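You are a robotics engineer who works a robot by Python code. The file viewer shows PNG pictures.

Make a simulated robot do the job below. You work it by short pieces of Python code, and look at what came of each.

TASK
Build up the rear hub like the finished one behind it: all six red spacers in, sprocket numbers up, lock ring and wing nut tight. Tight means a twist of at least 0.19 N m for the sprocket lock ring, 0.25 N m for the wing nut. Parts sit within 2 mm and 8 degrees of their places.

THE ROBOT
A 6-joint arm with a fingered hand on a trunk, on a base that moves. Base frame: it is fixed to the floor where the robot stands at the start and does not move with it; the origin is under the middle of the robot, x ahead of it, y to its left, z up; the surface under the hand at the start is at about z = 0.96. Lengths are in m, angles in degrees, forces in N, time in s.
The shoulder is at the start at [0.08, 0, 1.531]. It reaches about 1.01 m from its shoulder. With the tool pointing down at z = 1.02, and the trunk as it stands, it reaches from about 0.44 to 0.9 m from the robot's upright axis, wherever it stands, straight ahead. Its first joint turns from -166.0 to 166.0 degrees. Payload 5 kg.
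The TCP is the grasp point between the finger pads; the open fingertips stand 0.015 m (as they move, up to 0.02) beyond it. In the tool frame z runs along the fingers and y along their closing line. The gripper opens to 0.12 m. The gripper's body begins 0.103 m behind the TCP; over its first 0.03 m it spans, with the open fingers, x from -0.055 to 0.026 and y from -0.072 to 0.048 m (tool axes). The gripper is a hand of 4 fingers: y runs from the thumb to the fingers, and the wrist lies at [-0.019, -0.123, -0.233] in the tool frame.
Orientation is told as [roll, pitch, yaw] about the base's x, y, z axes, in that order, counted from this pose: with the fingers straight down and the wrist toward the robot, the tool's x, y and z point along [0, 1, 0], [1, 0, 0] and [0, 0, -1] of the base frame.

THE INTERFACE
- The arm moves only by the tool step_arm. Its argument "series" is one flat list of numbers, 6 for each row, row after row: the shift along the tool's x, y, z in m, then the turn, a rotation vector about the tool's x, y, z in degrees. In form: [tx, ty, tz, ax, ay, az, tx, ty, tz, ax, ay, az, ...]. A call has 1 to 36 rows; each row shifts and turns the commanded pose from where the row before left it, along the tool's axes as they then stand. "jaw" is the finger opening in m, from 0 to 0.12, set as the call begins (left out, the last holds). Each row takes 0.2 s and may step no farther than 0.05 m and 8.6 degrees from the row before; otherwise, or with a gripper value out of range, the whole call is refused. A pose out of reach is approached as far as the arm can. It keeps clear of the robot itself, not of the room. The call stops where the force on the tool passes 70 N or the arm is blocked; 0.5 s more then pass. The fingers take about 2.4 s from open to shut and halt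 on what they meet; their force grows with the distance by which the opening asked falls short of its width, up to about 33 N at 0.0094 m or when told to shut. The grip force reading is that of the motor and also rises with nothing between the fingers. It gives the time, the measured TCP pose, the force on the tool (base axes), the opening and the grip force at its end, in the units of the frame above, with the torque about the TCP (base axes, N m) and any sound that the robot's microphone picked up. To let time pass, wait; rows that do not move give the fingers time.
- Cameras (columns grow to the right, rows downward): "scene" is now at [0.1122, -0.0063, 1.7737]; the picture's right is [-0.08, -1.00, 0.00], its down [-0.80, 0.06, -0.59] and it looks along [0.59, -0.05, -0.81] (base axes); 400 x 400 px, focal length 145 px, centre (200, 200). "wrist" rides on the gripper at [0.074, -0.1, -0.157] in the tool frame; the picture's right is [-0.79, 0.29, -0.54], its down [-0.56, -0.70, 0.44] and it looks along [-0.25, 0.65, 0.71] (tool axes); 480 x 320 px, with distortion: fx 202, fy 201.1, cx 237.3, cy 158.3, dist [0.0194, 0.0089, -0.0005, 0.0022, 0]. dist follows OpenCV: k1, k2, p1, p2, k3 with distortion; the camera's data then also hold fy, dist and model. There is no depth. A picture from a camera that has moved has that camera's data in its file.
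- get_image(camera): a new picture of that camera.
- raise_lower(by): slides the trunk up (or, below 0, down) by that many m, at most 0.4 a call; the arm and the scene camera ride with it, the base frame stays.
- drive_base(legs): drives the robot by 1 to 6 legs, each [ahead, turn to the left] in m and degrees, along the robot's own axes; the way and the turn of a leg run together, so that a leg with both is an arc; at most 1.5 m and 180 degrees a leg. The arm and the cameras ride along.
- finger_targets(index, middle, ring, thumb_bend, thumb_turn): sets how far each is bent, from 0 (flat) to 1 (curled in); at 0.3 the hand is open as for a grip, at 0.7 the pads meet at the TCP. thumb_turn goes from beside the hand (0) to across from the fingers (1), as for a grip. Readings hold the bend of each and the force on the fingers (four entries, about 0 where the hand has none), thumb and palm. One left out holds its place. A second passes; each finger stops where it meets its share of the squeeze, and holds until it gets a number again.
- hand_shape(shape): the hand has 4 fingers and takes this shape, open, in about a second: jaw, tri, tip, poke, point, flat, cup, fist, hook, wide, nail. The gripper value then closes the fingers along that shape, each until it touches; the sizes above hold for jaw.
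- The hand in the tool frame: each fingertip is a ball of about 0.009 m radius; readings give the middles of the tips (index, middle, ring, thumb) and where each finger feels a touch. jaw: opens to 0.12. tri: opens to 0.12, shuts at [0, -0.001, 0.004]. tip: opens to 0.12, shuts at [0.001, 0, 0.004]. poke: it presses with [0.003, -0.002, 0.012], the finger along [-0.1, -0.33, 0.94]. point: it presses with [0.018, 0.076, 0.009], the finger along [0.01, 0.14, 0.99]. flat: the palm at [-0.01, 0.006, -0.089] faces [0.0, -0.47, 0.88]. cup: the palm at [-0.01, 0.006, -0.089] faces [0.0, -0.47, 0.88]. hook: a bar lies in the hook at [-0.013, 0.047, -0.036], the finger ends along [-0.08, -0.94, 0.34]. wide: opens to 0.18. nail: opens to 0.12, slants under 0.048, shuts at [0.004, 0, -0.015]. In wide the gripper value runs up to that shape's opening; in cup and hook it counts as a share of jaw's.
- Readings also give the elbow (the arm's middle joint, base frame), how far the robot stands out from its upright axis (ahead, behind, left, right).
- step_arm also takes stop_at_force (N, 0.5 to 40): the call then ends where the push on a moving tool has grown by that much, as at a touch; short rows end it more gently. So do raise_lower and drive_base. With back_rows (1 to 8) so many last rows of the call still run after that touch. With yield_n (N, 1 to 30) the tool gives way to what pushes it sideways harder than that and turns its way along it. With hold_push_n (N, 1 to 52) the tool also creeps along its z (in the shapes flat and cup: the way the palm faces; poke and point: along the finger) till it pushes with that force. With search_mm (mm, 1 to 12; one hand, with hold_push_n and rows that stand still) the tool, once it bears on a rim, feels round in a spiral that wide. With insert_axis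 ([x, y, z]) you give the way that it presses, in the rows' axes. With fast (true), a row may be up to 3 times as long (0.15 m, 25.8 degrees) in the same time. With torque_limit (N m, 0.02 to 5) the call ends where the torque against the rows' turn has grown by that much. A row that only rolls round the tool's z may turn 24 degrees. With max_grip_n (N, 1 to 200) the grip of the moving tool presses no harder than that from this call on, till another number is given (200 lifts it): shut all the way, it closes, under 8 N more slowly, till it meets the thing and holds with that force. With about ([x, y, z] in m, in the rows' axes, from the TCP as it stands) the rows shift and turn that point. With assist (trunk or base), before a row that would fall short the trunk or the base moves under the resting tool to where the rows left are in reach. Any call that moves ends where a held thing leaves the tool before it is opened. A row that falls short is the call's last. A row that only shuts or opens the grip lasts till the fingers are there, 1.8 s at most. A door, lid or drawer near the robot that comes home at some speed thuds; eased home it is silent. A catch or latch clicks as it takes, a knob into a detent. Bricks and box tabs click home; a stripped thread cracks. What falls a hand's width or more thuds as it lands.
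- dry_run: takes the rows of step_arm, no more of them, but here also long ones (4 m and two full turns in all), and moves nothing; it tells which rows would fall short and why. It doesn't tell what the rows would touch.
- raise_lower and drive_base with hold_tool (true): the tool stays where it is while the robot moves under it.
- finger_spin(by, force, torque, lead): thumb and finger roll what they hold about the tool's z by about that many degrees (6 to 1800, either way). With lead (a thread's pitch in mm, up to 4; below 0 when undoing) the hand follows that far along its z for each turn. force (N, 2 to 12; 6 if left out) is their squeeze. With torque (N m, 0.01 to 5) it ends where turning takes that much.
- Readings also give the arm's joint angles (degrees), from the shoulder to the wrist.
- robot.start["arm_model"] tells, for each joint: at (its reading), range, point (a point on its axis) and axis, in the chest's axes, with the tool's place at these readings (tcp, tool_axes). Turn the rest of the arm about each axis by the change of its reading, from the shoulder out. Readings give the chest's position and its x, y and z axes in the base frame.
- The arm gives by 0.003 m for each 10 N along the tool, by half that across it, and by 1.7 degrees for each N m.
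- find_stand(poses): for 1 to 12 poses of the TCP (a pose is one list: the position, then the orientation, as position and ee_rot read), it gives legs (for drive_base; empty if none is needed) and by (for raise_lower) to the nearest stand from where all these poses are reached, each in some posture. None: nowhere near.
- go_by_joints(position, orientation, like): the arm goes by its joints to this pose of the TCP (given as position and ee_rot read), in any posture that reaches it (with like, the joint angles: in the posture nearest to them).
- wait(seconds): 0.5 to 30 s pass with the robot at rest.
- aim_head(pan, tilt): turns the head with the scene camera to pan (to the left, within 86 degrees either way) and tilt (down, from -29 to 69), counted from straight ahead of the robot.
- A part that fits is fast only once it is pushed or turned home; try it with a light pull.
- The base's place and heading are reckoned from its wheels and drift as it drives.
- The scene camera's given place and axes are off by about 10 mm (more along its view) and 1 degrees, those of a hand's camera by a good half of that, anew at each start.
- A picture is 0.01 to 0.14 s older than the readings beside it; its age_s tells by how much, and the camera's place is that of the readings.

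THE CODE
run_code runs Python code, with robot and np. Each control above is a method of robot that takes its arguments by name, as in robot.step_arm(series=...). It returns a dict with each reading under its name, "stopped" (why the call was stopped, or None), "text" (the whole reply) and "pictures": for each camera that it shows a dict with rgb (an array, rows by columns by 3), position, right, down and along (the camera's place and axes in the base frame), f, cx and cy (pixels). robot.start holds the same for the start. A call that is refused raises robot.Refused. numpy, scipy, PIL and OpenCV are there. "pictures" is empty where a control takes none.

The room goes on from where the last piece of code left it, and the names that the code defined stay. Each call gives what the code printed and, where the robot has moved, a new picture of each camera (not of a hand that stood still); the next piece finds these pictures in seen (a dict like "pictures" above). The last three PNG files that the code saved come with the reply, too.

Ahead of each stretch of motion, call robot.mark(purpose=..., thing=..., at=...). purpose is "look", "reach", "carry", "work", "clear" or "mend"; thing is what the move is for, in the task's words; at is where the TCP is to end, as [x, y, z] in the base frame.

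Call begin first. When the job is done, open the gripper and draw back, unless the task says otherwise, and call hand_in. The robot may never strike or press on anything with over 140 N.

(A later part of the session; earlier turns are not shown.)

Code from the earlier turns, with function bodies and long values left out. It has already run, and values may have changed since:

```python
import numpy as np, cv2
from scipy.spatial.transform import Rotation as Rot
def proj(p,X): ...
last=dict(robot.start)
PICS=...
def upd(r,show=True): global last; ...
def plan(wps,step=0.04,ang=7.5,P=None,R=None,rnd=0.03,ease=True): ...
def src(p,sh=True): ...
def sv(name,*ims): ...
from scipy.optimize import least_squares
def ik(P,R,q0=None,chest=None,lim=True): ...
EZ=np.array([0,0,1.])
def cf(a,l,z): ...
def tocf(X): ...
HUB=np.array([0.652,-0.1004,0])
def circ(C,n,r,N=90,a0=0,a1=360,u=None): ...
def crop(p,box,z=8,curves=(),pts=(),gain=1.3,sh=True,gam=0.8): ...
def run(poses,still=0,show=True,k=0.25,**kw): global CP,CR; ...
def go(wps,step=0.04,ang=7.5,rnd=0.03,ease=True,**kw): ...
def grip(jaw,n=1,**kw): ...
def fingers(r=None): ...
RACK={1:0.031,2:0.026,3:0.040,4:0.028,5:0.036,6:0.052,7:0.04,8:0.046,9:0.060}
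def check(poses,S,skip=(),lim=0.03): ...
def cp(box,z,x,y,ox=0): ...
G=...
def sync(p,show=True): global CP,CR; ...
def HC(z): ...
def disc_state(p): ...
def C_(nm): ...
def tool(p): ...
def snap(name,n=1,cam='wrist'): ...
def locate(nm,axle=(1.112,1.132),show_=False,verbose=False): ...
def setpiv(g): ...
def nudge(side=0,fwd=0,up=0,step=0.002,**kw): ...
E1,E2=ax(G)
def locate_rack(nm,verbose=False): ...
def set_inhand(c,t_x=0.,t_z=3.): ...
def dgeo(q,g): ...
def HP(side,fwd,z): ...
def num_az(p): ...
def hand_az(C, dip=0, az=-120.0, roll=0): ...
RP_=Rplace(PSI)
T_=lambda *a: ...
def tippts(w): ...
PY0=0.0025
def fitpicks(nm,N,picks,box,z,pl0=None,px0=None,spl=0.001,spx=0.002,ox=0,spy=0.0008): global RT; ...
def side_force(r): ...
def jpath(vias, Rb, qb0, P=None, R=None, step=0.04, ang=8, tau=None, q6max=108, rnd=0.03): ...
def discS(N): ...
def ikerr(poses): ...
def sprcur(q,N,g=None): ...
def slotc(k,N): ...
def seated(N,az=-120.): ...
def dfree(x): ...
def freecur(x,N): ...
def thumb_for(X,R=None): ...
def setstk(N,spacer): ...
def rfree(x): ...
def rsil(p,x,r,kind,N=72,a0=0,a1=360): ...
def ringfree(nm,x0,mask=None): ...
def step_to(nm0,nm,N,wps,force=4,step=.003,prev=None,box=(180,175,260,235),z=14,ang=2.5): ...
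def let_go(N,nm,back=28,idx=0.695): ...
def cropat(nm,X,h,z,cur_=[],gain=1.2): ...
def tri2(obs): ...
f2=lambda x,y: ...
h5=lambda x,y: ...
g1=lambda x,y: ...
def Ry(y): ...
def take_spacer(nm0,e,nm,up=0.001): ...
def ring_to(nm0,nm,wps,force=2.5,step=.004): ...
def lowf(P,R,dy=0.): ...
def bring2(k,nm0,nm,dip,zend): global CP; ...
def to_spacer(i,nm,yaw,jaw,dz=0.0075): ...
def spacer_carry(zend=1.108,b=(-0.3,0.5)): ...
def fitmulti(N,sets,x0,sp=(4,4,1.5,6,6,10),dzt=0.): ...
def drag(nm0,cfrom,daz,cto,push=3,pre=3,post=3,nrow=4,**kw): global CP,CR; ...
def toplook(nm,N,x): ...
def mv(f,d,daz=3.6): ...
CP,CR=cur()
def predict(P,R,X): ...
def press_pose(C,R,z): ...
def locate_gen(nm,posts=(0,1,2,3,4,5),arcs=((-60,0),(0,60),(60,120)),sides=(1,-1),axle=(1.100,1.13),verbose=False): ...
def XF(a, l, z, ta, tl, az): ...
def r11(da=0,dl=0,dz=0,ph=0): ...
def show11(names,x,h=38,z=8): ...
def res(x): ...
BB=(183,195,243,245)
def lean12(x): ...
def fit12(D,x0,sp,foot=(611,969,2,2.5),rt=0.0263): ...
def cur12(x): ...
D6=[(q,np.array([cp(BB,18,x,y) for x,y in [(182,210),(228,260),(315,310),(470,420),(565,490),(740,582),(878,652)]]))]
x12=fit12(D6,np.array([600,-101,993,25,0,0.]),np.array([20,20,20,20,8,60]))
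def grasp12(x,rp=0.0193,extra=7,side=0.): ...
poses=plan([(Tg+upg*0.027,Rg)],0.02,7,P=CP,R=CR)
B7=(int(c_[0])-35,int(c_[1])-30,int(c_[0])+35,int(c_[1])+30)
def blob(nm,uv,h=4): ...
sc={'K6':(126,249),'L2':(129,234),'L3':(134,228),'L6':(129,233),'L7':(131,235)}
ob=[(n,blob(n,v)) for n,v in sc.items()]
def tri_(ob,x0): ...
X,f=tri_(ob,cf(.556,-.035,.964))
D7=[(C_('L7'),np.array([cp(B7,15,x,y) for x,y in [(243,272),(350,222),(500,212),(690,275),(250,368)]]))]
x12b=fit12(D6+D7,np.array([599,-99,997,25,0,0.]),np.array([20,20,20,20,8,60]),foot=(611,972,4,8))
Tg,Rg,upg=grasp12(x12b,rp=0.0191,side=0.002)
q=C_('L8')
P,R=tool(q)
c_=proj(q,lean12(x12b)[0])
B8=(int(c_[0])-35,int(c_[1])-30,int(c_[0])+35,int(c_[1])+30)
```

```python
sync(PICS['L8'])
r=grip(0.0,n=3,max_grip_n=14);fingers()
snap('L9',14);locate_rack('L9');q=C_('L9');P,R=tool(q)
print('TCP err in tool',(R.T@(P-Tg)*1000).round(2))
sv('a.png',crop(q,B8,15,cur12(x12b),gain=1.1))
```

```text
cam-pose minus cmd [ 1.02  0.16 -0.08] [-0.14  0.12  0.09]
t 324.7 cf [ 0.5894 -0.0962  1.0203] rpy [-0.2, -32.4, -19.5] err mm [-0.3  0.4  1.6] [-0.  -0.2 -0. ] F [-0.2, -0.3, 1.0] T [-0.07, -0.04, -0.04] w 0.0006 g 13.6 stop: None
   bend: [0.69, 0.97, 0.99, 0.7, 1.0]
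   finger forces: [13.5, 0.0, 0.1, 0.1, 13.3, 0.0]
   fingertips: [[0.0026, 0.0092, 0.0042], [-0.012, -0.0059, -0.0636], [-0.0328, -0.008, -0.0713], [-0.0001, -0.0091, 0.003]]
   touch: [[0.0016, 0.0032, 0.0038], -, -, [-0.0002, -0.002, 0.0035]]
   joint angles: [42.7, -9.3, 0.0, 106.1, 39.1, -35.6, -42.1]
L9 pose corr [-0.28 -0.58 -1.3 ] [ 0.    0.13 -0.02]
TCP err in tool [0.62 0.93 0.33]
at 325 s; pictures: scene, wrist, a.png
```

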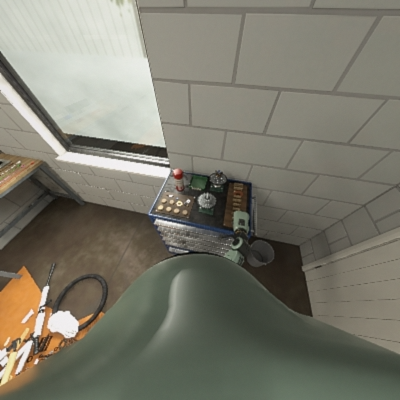

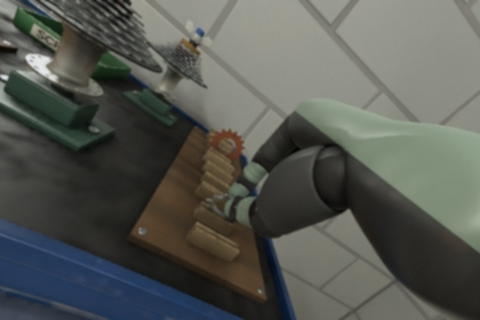

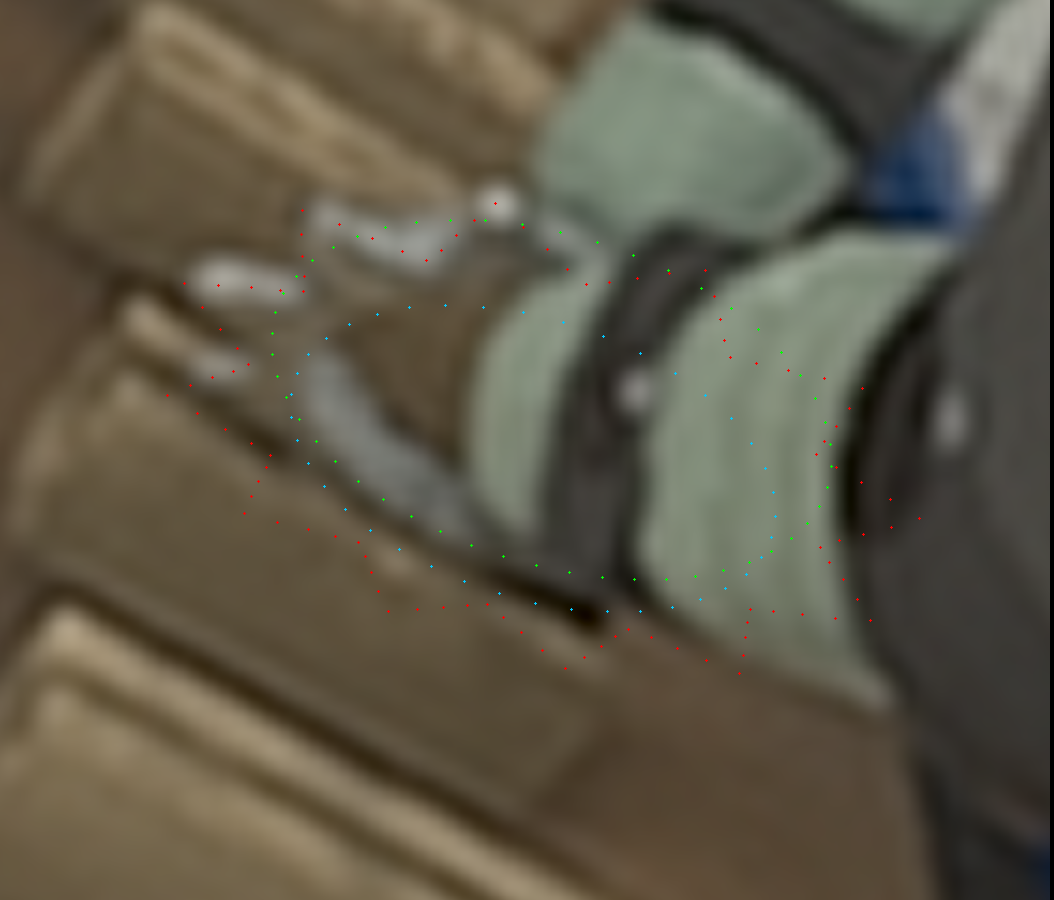

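```python
sync(PICS['L9']);P9,R9=tool(C_('L9'));cin=R9.T@(lean12(x12b)[0]-P9);print((cin*1000).round(1))
robot.mark(purpose='carry',thing='12 tooth sprocket',at=list(HP(0,-25,1.12)))
d=(upg*.7+EZ*.3);d/=np.linalg.norm(d)
r=run(plan([(CP+d*0.022,CR)],0.006,P=CP,R=CR,ease=False));fingers()
snap('L10',14);locate_rack('L10');q=C_('L10')
set_inhand(cin,5,-8);G['t_y']=5.0;G['py']=0.0008;setpiv(G)
c,u,v,n=dgeo(q,G);c_=proj(q,c);B10=(int(c_[0])-35,int(c_[1])-30,int(c_[0])+35,int(c_[1])+30);print(B10)
sv('a.png',crop(q,B10,15,sprcur(q,12),gain=1.2))
```

```text
cam-pose minus cmd [-0.31 -0.06 -0.27] [ 0.06  0.01 -0.08]
[-1.1 -2.9 22.2]
t 325.9 cf [ 0.5836 -0.0947  1.0424] rpy [-0.2, -32.4, -19.5] err mm [1.2 1.4 3. ] [-0.1 -0.2  0. ] F [-0.3, 0.2, -0.7] T [-0.01, 0.0, 0.02] w 0.0007 g 13.9 stop: None
   bend: [0.69, 1.0, 1.0, 0.7, 1.0]
   finger forces: [13.0, 0.1, 0.1, 0.1, 13.0, 0.0]
   fingertips: [[0.0029, 0.0082, 0.0045], [-0.0108, -0.003, -0.0702], [-0.0348, -0.0052, -0.0772], [-0.0012, -0.009, 0.0028]]
   touch: [[0.0022, 0.0032, 0.0035], -, -, [-0.0001, -0.0018, 0.003]]
   joint angles: [43.1, -10.1, 0.0, 110.4, 36.6, -38.6, -39.0]
L10 pose corr [-0.77 -0.48 -1.21] [-0.01  0.13  0.03]
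(193, 179, 263, 239)
at 326 s; pictures: scene, wrist, a.png
```

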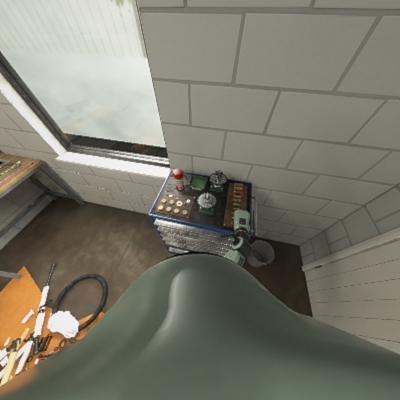

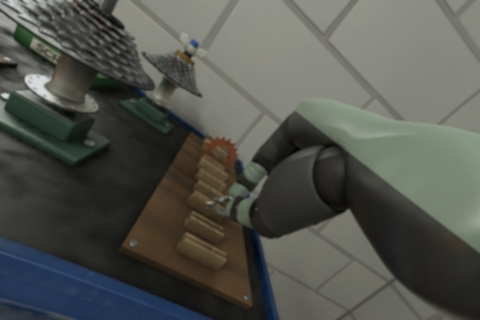

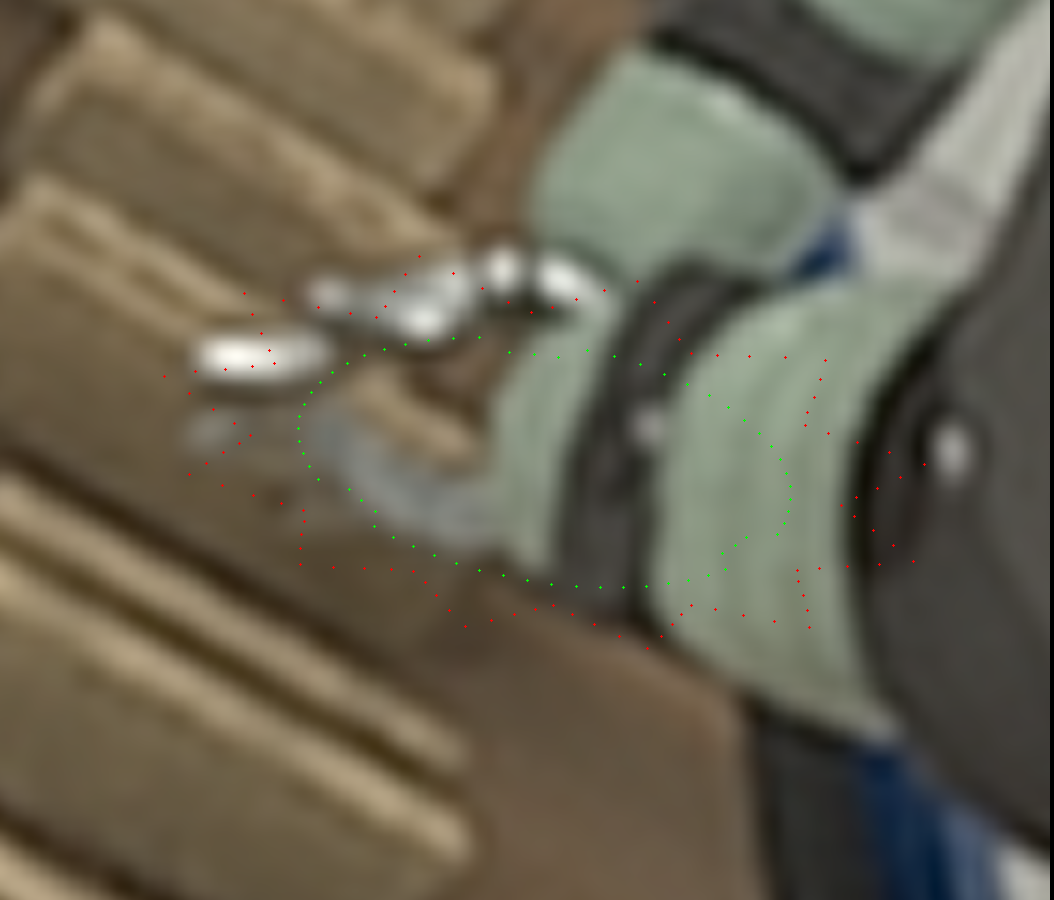

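```python
G['t_y']=-5.;G['t_z']=-14;G['t_x']=7;setpiv(G)
print(PY0)
fitpicks('L10',12,T_(197,358,316,290,503,262,197,433),B10,15,pl0=0.0193)
q=C_('L10');sv('a.png',crop(q,B10,15,sprcur(q,12),gain=1.2))
```

```text
0.0025
{'px': -0.0021, 'pl': 0.0192, 'py': 0.0026, 't_x': 2.6343, 't_z': -16.3683, 't_y': -4.3139} tip 2.73 cost 0.7 res [ 0.2 -0.2 -0.7  0.1  0.2  0.  -0.   0.1 -0.1 -0.5  0.1 -0.7 -0.1]
at 326 s; pictures: a.png
```

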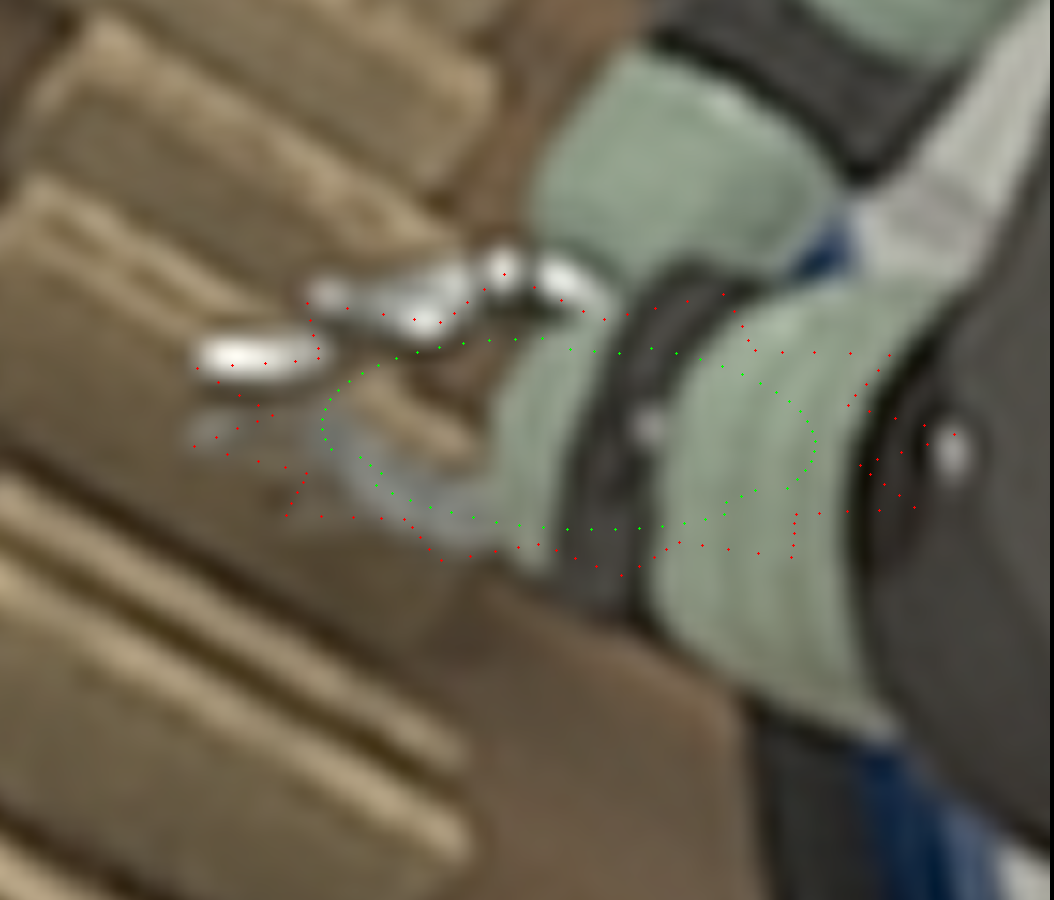

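```python
PY0=0.001;G['py']=0.001;G['t_x']=6.
fitpicks('L10',12,T_(197,358,316,290,503,262,197,433)+[('b',308,430),('b',345,487),('b',400,525),('b',460,546)],B10,15,pl0=0.0193)
sync(PICS['L10']);RACK.pop(2,None)
a,l,_=tocf(CP)
P1,R1=hand_az(HP(0,-4.5,1.158),6)
mid=(cf(a,l,0)*.6+P1*[1,1,0]*.4)+EZ*(P1[2]+0.012)
poses=jpath([cf(a+.004,l,1.095),mid,P1],R1,[31,20,0,98,39,-110,132],tau=[0.1,0.55,1],q6max=111,rnd=0.025,ang=7.5)
check(poses,discS(12));e,mq=ikerr(poses);print(e,mq)
if e<0.5 and mq<114:
    r=run(poses);fingers()
    snap('M1',12);locate('M1');disc_state(PICS['M1']);print('number at',num_az(PICS['M1']))
    q=C_('M1');sv('a.png',crop(q,B10,15,sprcur(q,12),gain=1.1))
```

```text
{'px': -0.0022, 'pl': 0.0193, 'py': 0.0011, 't_x': 3.5034, 't_z': -11.7422, 't_y': -4.6761} tip 2.52 cost 1.7 res [ 0.1 -0.6 -0.7 -0.3  0.1  0.4 -0.5  0.6  0.8 -0.1  0.2  0.  -0.  -0.1  0.1 -0.8 -0.6]
cam-pose minus cmd [-0.03  0.39 -0.66] [-0.07  0.03 -0.04]
rows 24 near: {'hub': (0.019, 23)} ik err 0.0 q end [  34.   21.    0.   97.   49. -111.  127.] max dq [2. 2. 0. 2. 1. 7. 8.]
2.4589764847962028e-11 110.84650918591116
t 331.1 cf [0.6412 0.0766 1.1625] rpy [-50.1, 75.3, 176.2] err mm [-0.9 -1.7  1. ] [-0.2 -0.4  0. ] F [-0.2, -0.4, -1.0] T [0.03, 0.03, -0.01] w 0.0011 g 13.9 stop: None
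   bend: [0.69, 1.0, 1.0, 0.7, 1.0]
   finger forces: [13.5, 0.0, 0.0, 0.1, 13.4, 0.0]
   fingertips: [[0.0029, 0.0082, 0.0045], [-0.0108, -0.003, -0.0702], [-0.0348, -0.0052, -0.0772], [0.0001, -0.0089, 0.0027]]
   touch: [[0.0025, 0.0033, 0.004], -, -, [0.0017, -0.0024, 0.0029]]
   joint angles: [34.0, 21.5, 0.0, 97.6, 48.6, -110.8, 126.8]
M1 pose corr [ 1.65 -0.85 -0.48] [-0.07 -0.03 -0.03]
disc centre off axis (side,fwd) mm [ 0.08 -5.1 ] z 1.1598 normal [ 1.  -5.8]
number at -120.16666274426474
at 331 s; pictures: scene, wrist, a.png
```

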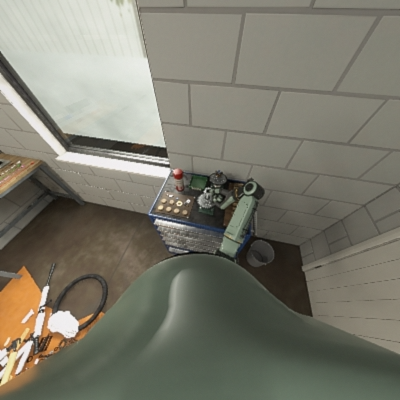

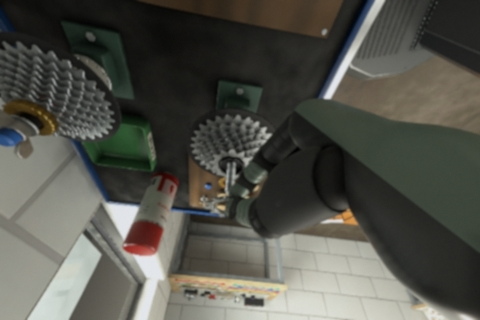

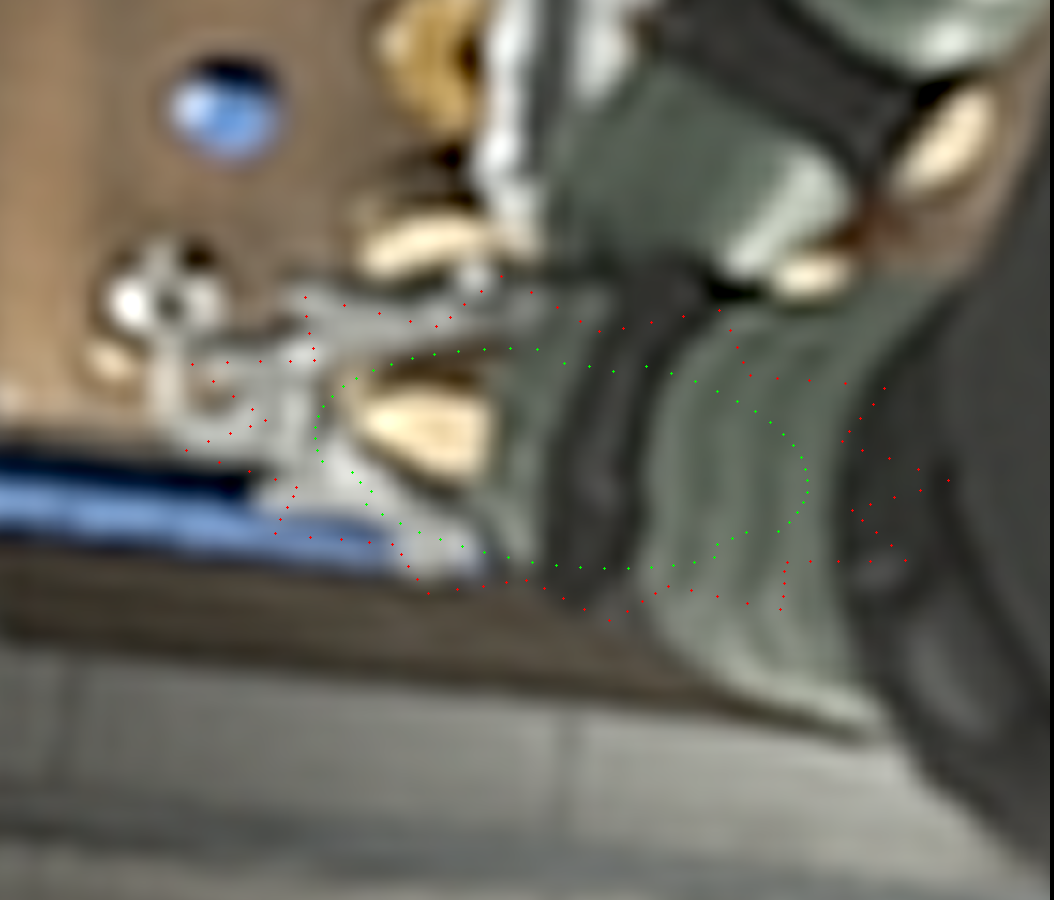

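```python
fitpicks('M1',12,T_(288,294,172,440,252,508,403,575,478,268),B10,15,pl0=0.0193)
q=C_('M1');sv('b.png',crop(q,B10,15,sprcur(q,12),gain=1.1))
print(G['dx'],G['dy'],G['dz'])
for wp in [(0,-4.5,1.135,7),(0,-3,1.118,9),(0,-2.5,1.114,10),(0,-2.5,1.113,12)]:
    P,R=hand_az(HP(*wp[:3]),wp[3]);print(wp,lowf(P,R,0.0035),ikerr([(P,R)]))
    for t in ([0.003,0.0100,0.0070],[0.0,-0.0072,0.0052]):
        X_=P+R@np.array(t);print('    tip axis gap',round(1000*(np.linalg.norm((X_-HUB)[:2])-.0055-.0095),1),'z',X_[2].round(4))
```

```text
{'px': -0.0007, 'pl': 0.0197, 'py': 0.0008, 't_x': 2.975, 't_z': -13.4187, 't_y': -5.3969} tip 2.66 cost 1.8 res [-0.3 -0.3 -0.6 -0.2  0.3  0.8  0.5 -0.4  0.5  0.1  0.4  0.8 -0.2 -0.9 -0.3]
-0.0007723857789385045 -2.6818479721576116e-05 0.022661500667520536
(0, -4.5, 1.135, 7) [21.9, 20.9, 19.2, 19.0, 22.4, 26.5] (np.float64(6.912433811516965e-13), np.float64(109.91881068579266))
    tip axis gap 6.8 z 1.1272
    tip axis gap 5.6 z 1.1447
(0, -3, 1.118, 9) [5.8, 5.3, 4.1, 7.7, 12.2, 16.0] (np.float64(1.0827585614561951e-11), np.float64(109.17945965434897))
    tip axis gap 5.5 z 1.1108
    tip axis gap 3.8 z 1.1283
(0, -2.5, 1.114, 10) [2.3, 1.8, 1.1, 5.4, 10.0, 13.6] (np.float64(2.167027657882231e-11), np.float64(109.27980036593335))
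    tip axis gap 5.2 z 1.1071
    tip axis gap 3.1 z 1.1245
(0, -2.5, 1.113, 12) [2.1, 1.7, 1.5, 6.2, 11.1, 15.1] (np.float64(3.189917758522224e-13), np.float64(110.32320013832543))
    tip axis gap 5.4 z 1.1068
    tip axis gap 2.7 z 1.1241
at 331 s; pictures: b.png
```

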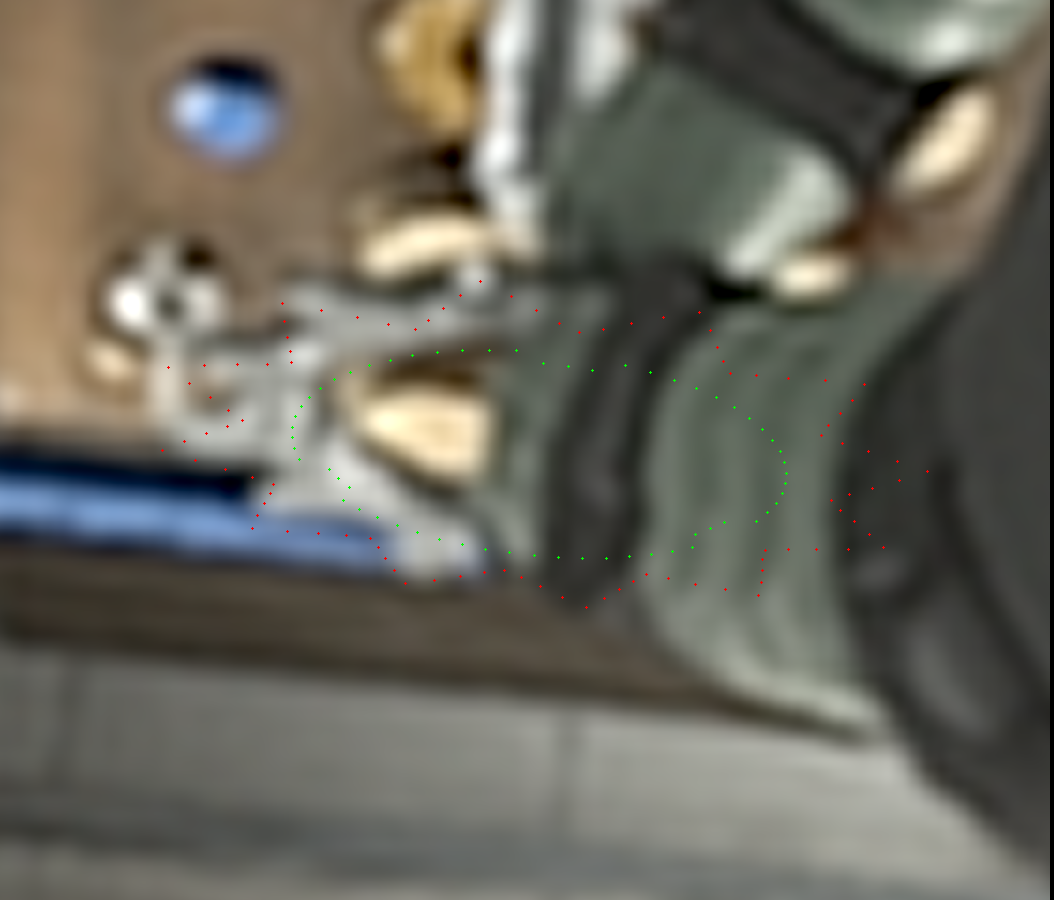

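```python
for az in (-120,-160,-80):
    for dip in (12,16,20,24,28,32):
        P,R=hand_az(HP(0,-1,1.110),dip,az);qq,e=ik(P,R,np.array(last['joint angles']));print(az,dip,round(e,2),qq.round(0),lowf(P,R,0.0035)[:3])
for roll in (-10,10):
    for dip in (20,26):
        P,R=hand_az(HP(0,-1,1.110),dip,-120,roll);qq,e=ik(P,R,np.array(last['joint angles']));print('roll',roll,dip,round(e,2),qq.round(0))
```

```text
-120 12 0.0 [  32.   21.    0.   93.   43. -110.  125.] [-1.3, -1.3, -1.7]
-120 16 0.0 [  30.   22.    0.   94.   39. -112.  126.] [0.1, 0.5, 0.5]
-120 20 0.0 [  29.   24.    0.   94.   35. -115.  128.] [1.5, 2.5, 2.8]
-120 24 6.14 [  27.   24.    0.   95.   32. -115.  128.] [2.8, 4.4, 5.1]
-120 28 13.64 [  26.   24.    0.   96.   29. -115.  129.] [4.1, 6.3, 7.3]
-120 32 21.05 [  24.   24.    0.   97.   25. -115.  129.] [5.4, 8.3, 9.6]
-160 12 0.0 [ 22.   5.   0. 116.  25. -89. 165.] [-1.3, -1.3, -1.8]
-160 16 0.0 [ 21.   7.   0. 115.  23. -95. 167.] [0.1, 0.5, 0.4]
-160 20 0.0 [  20.   10.    0.  114.   22. -100.  169.] [1.4, 2.5, 2.7]
-160 24 0.0 [  19.   12.    0.  113.   20. -104.  170.] [2.8, 4.4, 5.0]
-160 28 0.0 [  18.   15.    0.  112.   18. -109.  171.] [4.1, 6.3, 7.3]
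-160 32 0.28 [  17.   18.    0.  110.   17. -113.  172.] [5.4, 8.3, 9.5]
-80 12 16.71 [  29.   50.    0.   39.   34. -115.   77.] [-1.4, -1.3, -1.9]
-80 16 22.29 [  28.   49.    0.   41.   31. -115.   77.] [-0.0, 0.5, 0.4]
-80 20 27.67 [  27.   49.    0.   45.   29. -115.   78.] [1.3, 2.5, 2.6]
-80 24 32.67 [  26.   46.    0.   52.   27. -115.   80.] [2.7, 4.4, 4.9]
-80 28 36.76 [  25.   41.    0.   63.   24. -115.   82.] [4.0, 6.3, 7.2]
-80 32 40.0 [  24.   39.    0.   69.   21. -115.   83.] [5.4, 8.3, 9.5]
roll -10 20 0.0 [  28.   20.    0.   99.   32. -110.  120.]
roll -10 26 0.0 [  26.   22.    0.   99.   26. -114.  121.]
roll 10 20 9.41 [  30.   25.    0.   90.   40. -115.  135.]
roll 10 26 20.49 [  28.   25.    0.   92.   35. -115.  136.]
at 331 s; pictures: none, as the robot has not moved
```

```python
r=step_to('M1','M2',12,[(0,-5,1.140,8),(0,-4.5,1.124,13),(0,-3.2,1.1112,17.5)],force=3,step=0.005,box=B10,z=15)
print(lowf(*tool(C_('M2')),0.0035))
```

```text
cam-pose minus cmd [-0.24  0.    1.57] [-0.19 -0.37 -0.13]
rows 11 near: {'hub': (0.001, 10), 'stack': (0.004, 10)} ik err 0.0 q end [  30.   23.    0.   94.   38. -113.  127.] max dq [1. 0. 0. 1. 2. 0. 0.]
t 333.8 cf [0.6433 0.0804 1.1216] rpy [-32.9, 65.5, -167.1] err mm [ 1.8 -0.9  2.7] [ 0.3  0.2 -0. ] F [0.7, 0.5, 0.4] T [-0.03, -0.02, 0.0] w 0.0012 g 13.7 stop: None
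force side,fwd,up [0.1  0.85 0.4 ]
finger forces [13.9, 0.0, 0.0, 0.0, 13.4, 0.1] [[0.0022, 0.0033, 0.0036], None, None, [0.0015, -0.002, 0.0037]]
M2 pose corr [ 1.22 -0.84 -0.26] [-0.04 -0.08  0.03]
disc centre off axis (side,fwd) mm [-0.5  -1.09] z 1.1136 normal [  1.4 -17.1]
number at -119.9
[4.0, 4.8, 4.4, 9.2, 14.8, 20.9]
at 334 s; pictures: scene, wrist, a.png
```

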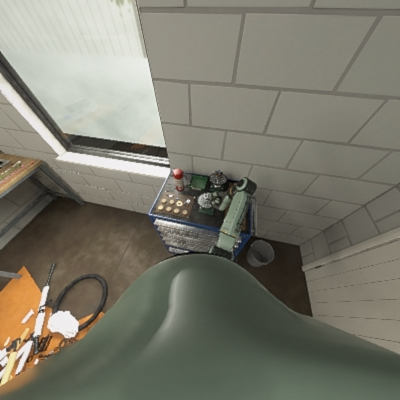

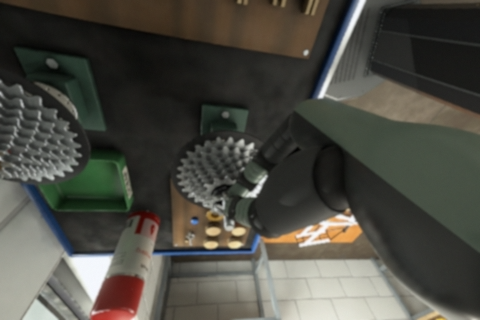

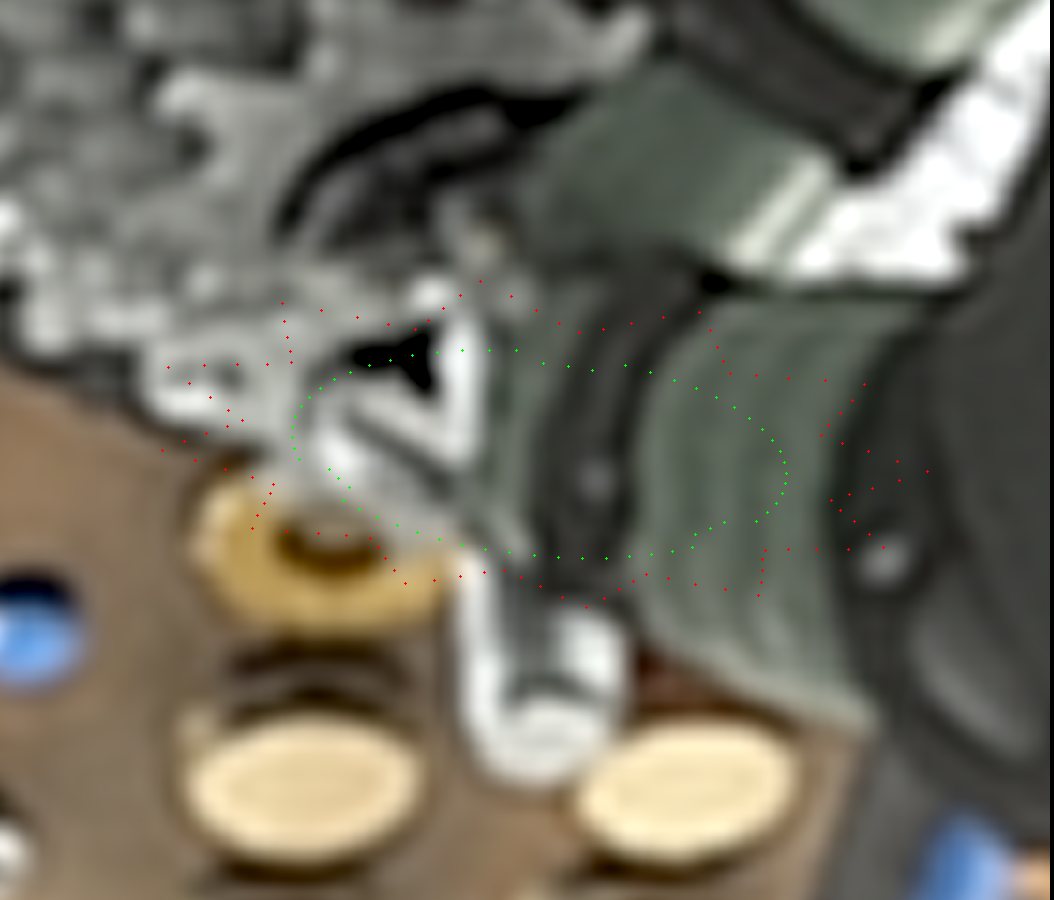

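```python
snap('M3',20);locate('M3',axle=(1.125,1.133));q=C_('M3')
B3=(196,186,241,226)
a_=crop(q,B3,13,gain=0.9,gam=1.2);b_=crop(C_('M1'),B3,13,gain=0.9,gam=1.2)
c_=crop(q,B3,13,[circ(HC(1.0975),EZ,.017,50),circ(HC(1.0975),EZ,.0135,40),seated(13)[0]],gain=0.9,gam=1.2)
d_=crop(q,B3,13,sprcur(q,12),gain=0.9,gam=1.2)
sv('a.png',np.vstack([np.hstack([a_,b_]),np.hstack([c_,d_])]));fingers()
```

```text
M3 pose corr [ 1.18 -0.88 -0.2 ] [-0.04 -0.09  0.03]
   bend: [0.69, 1.0, 1.0, 0.7, 1.0]
   finger forces: [13.9, 0.0, 0.0, 0.0, 13.4, 0.1]
   fingertips: [[0.0029, 0.0082, 0.0045], [-0.0108, -0.003, -0.0702], [-0.0348, -0.0052, -0.0772], [0.0007, -0.0088, 0.0025]]
   touch: [[0.0022, 0.0033, 0.0036], -, -, [0.0015, -0.002, 0.0037]]
   joint angles: [29.9, 23.2, 0.0, 93.9, 38.0, -113.7, 127.3]
at 334 s; pictures: a.png
```

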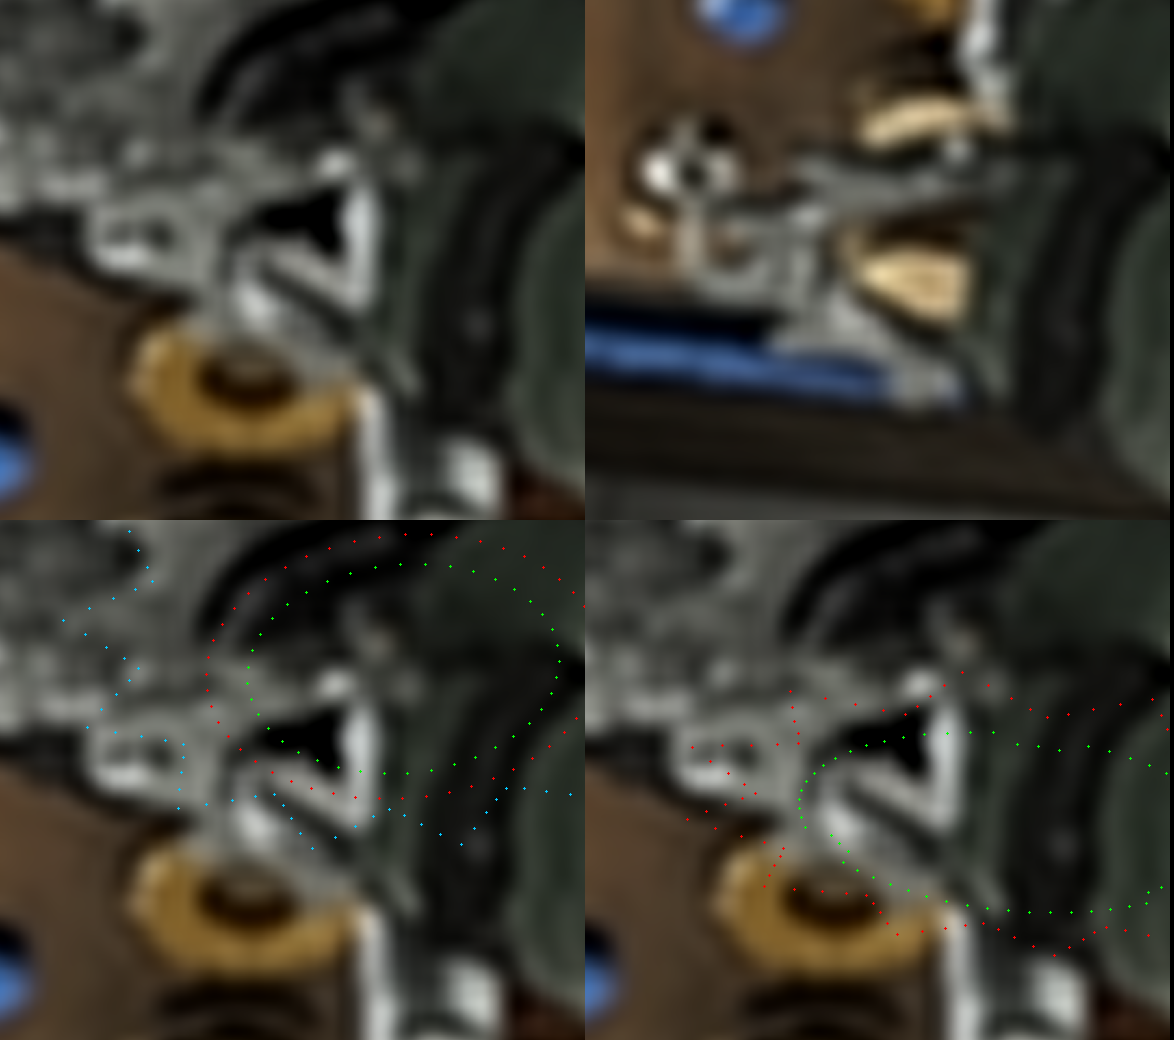

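```python
sync(PICS['M3'])
r=nudge(0.4,-1.8,-3.0,step=0.0018,stop_at_force=2);side_force(r)
robot.mark(purpose='clear',thing='12 tooth sprocket',at=list(CP-RP_[:,2]*0.028))
r=upd(robot.finger_targets(index=0.68,thumb_bend=0.655));fingers()
snap('M4',16);locate('M4',axle=(1.125,1.133));q=C_('M4');disc_state(PICS['M4']);print(lowf(*tool(q),0.0035))
B3=(191,181,246,226)
a_=crop(q,B3,11,gain=1.0,gam=1.0)
c_=crop(q,B3,11,[circ(HC(1.0975),EZ,.017,50),circ(HC(1.0975),EZ,.0135,40)]+sprcur(q,12),gain=1.0,gam=1.0)
sv('a.png',np.hstack([a_,c_]))
```

```text
cam-pose minus cmd [0.77 1.95 1.77] [ 0.23  0.1  -0.  ]
t 334.6 cf [0.642  0.0794 1.1185] rpy [-33.1, 65.6, -167.3] err mm [ 0.  -1.7  0.1] [ 0.1 -0.  -0. ] F [0.7, -0.1, 0.2] T [-0.04, -0.01, -0.02] w 0.0009 g 14.1 stop: None
force side,fwd,up [0.54 0.45 0.2 ]
t 335.9 P [0.6352, -0.1212, 1.1185] rpy [-33.1, 65.6, -167.3] F [-0.6, -0.1, 0.4] T [0.06, 0.01, -0.03] w 0.0099 g 1.3 stop: None
   shape: fingers
   bend: [0.69, 1.0, 1.0, 0.66, 1.0]
   finger forces: [0.2, 0.0, 0.0, 0.0, 0.8, 0.1]
   fingertips: [[0.0036, 0.0089, 0.0047], [-0.0108, -0.003, -0.0702], [-0.0348, -0.0052, -0.0772], [0.0002, -0.0147, 0.0027]]
   touch: [-, -, -, [-0.0059, -0.0172, 0.0139]]
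   joint angles: [30.1, 23.0, 0.0, 93.6, 38.0, -113.5, 126.8]
M4 pose corr [ 1.23 -0.99 -0.61] [-0.05 -0.08  0.03]
disc centre off axis (side,fwd) mm [ 0.14 -4.05] z 1.1111 normal [  1.3 -16.9]
[2.9, 2.4, 4.0, 9.6, 15.4, 20.3]
at 336 s; pictures: scene, wrist, a.png
```

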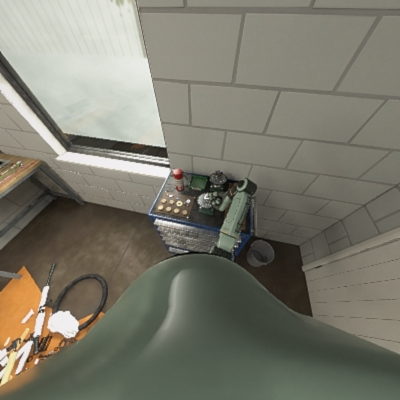

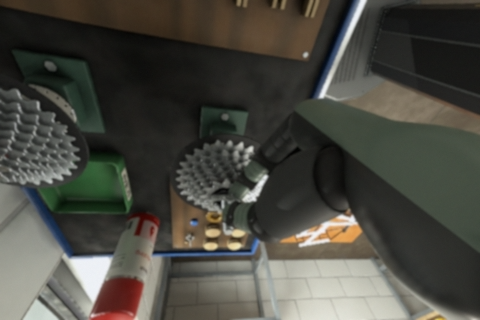

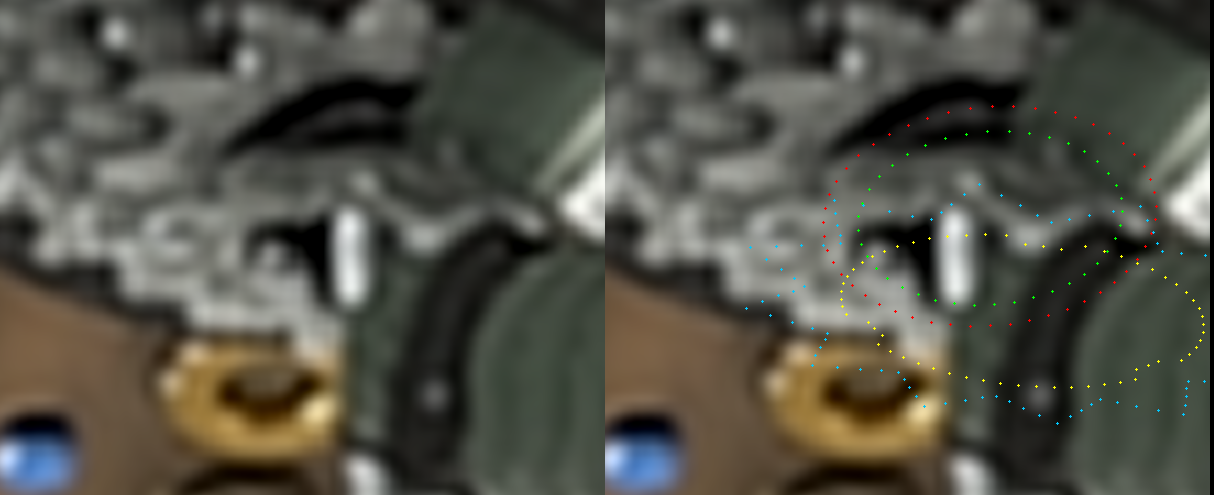

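```python
sync(PICS['M4'])
r=nudge(0,-28,0.5,step=0.012,stop_at_force=6);fingers()
snap('M5',16);locate('M5',axle=(1.112,1.132));q=C_('M5')
c_=proj(q,HC(1.099));B5=(int(c_[0])-36,int(c_[1])-30,int(c_[0])+36,int(c_[1])+30);print(B5)
sv('a.png',crop(q,B5,15,gain=1.05))
sv('b.png',crop(q,B5,15,[circ(HC(1.0975),EZ,.017,50),seated(12)[0],seated(13)[0]],gain=1.05))
```

```text
cam-pose minus cmd [-0.66 -0.97  0.33] [ 0.23 -0.07  0.05]
t 337.9 cf [0.6278 0.0537 1.1163] rpy [-32.9, 66.1, -167.0] err mm [ 0.2 -2.  -2.9] [-0.1 -0.5  0. ] F [0.5, -1.2, 0.1] T [0.0, 0.01, 0.03] w 0.0143 g 0.1 stop: None
   shape: fingers
   bend: [0.69, 1.0, 1.0, 0.65, 1.0]
   finger forces: [0.0, 0.1, 0.0, 0.0, 0.0, 0.0]
   fingertips: [[0.0061, 0.0113, 0.0056], [-0.0108, -0.003, -0.0702], [-0.0348, -0.0052, -0.0772], [-0.0011, -0.0173, 0.0034]]
   joint angles: [33.3, 21.7, 0.0, 95.3, 38.7, -115.1, 124.4]
M5 pose corr [ 0.06 -0.47 -1.29] [-0.03 -0.03  0.04]
(175, 185, 247, 245)
at 338 s; pictures: scene, wrist, a.png, b.png
```

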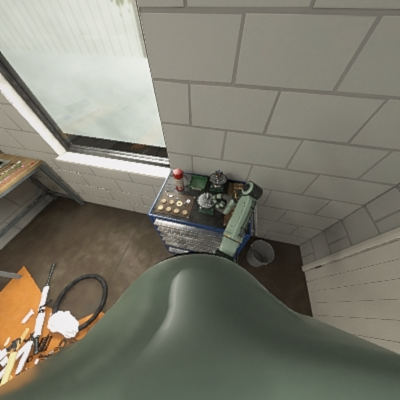

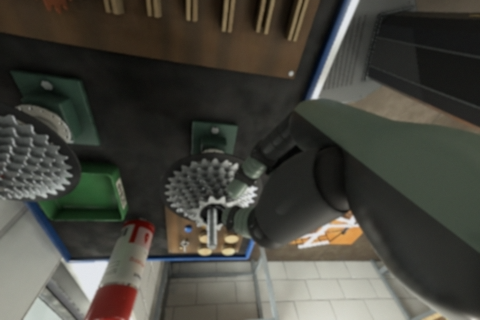

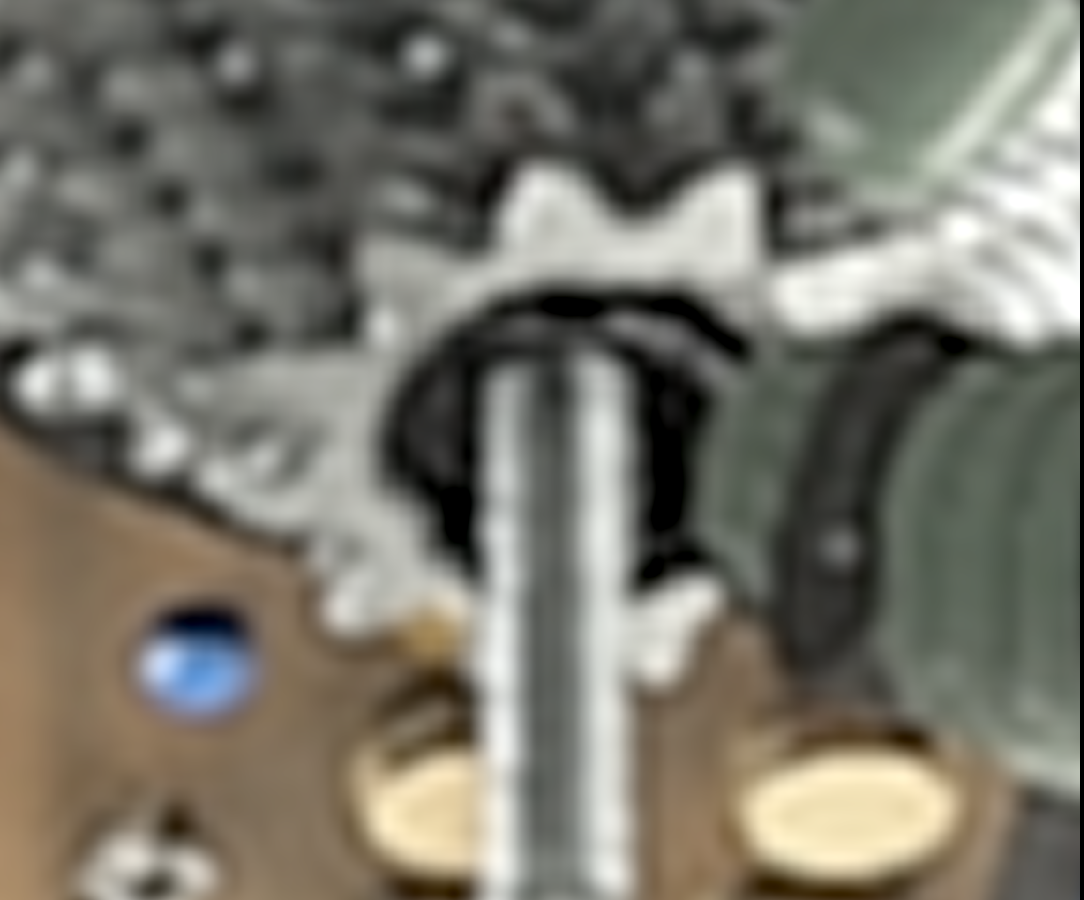

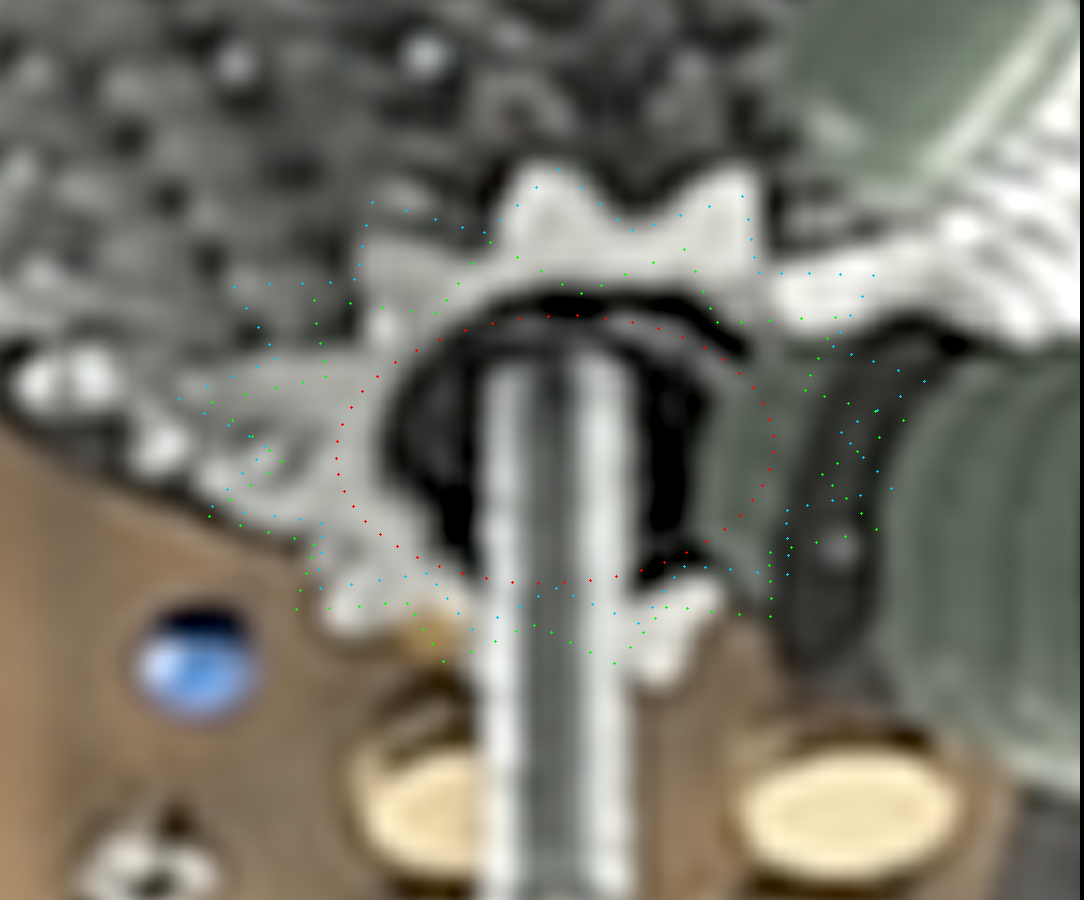

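```python
pk5=T_(541,168,742,174,364,243,333,622,656,683)
for x0 in ([0,-4,1099.5,0,-8,-120],[0,-4,1099.5,0,-8,-128],[0,-4,1099.5,0,-8,-112]):
    x=fitmulti(12,[('M5',pk5,B5,15)],x0,sp=(4,4,1.0,6,6,10))
X12=fitmulti(12,[('M5',pk5,B5,15)],[0,-4,1099.5,0,-8,-120],sp=(4,4,1.0,6,6,10))
cu,lo=freecur(X12,12);c,u,w,up=dfree(X12)
sv('b.png',crop(q,B5,15,cu+[circ(c-up*.0039,up,.0175,50),circ(HC(1.0975),EZ,.017,50)],gain=1.05))
print((c-HC(c[2]))@np.c_[E1,E2]*1000,up@np.c_[E1,E2])
```

```text
[  -0.46   -5.67 1099.53    2.52   -9.05 -120.82    0.11] cost 0.5 [ 0.3  0.2 -0.6 -0.   0.2 -0.1 -0.1  0.1  0.1 -0.1 -0.1 -0.4  0.   0.4 -0.2 -0.1  0.3]
[  -0.46   -5.67 1099.53    2.47   -9.09 -120.87    0.1 ] cost 0.8 [ 0.4  0.2 -0.6 -0.   0.2 -0.1 -0.2  0.1  0.  -0.1 -0.1 -0.4  0.   0.4 -0.2  0.7  0.3]
[  -0.47   -5.67 1099.53    2.57   -9.02 -120.77    0.11] cost 0.9 [ 0.3  0.2 -0.6  0.   0.2 -0.1 -0.1  0.1  0.1 -0.1 -0.1 -0.4  0.   0.4 -0.2 -0.9  0.3]
[  -0.46   -5.67 1099.53    2.52   -9.05 -120.82    0.11] cost 0.5 [ 0.3  0.2 -0.6 -0.   0.2 -0.1 -0.1  0.1  0.1 -0.1 -0.1 -0.4  0.   0.4 -0.2 -0.1  0.3]
[-3.2353 -4.6769] [-0.0407 -0.1582]
at 338 s; pictures: b.png
```

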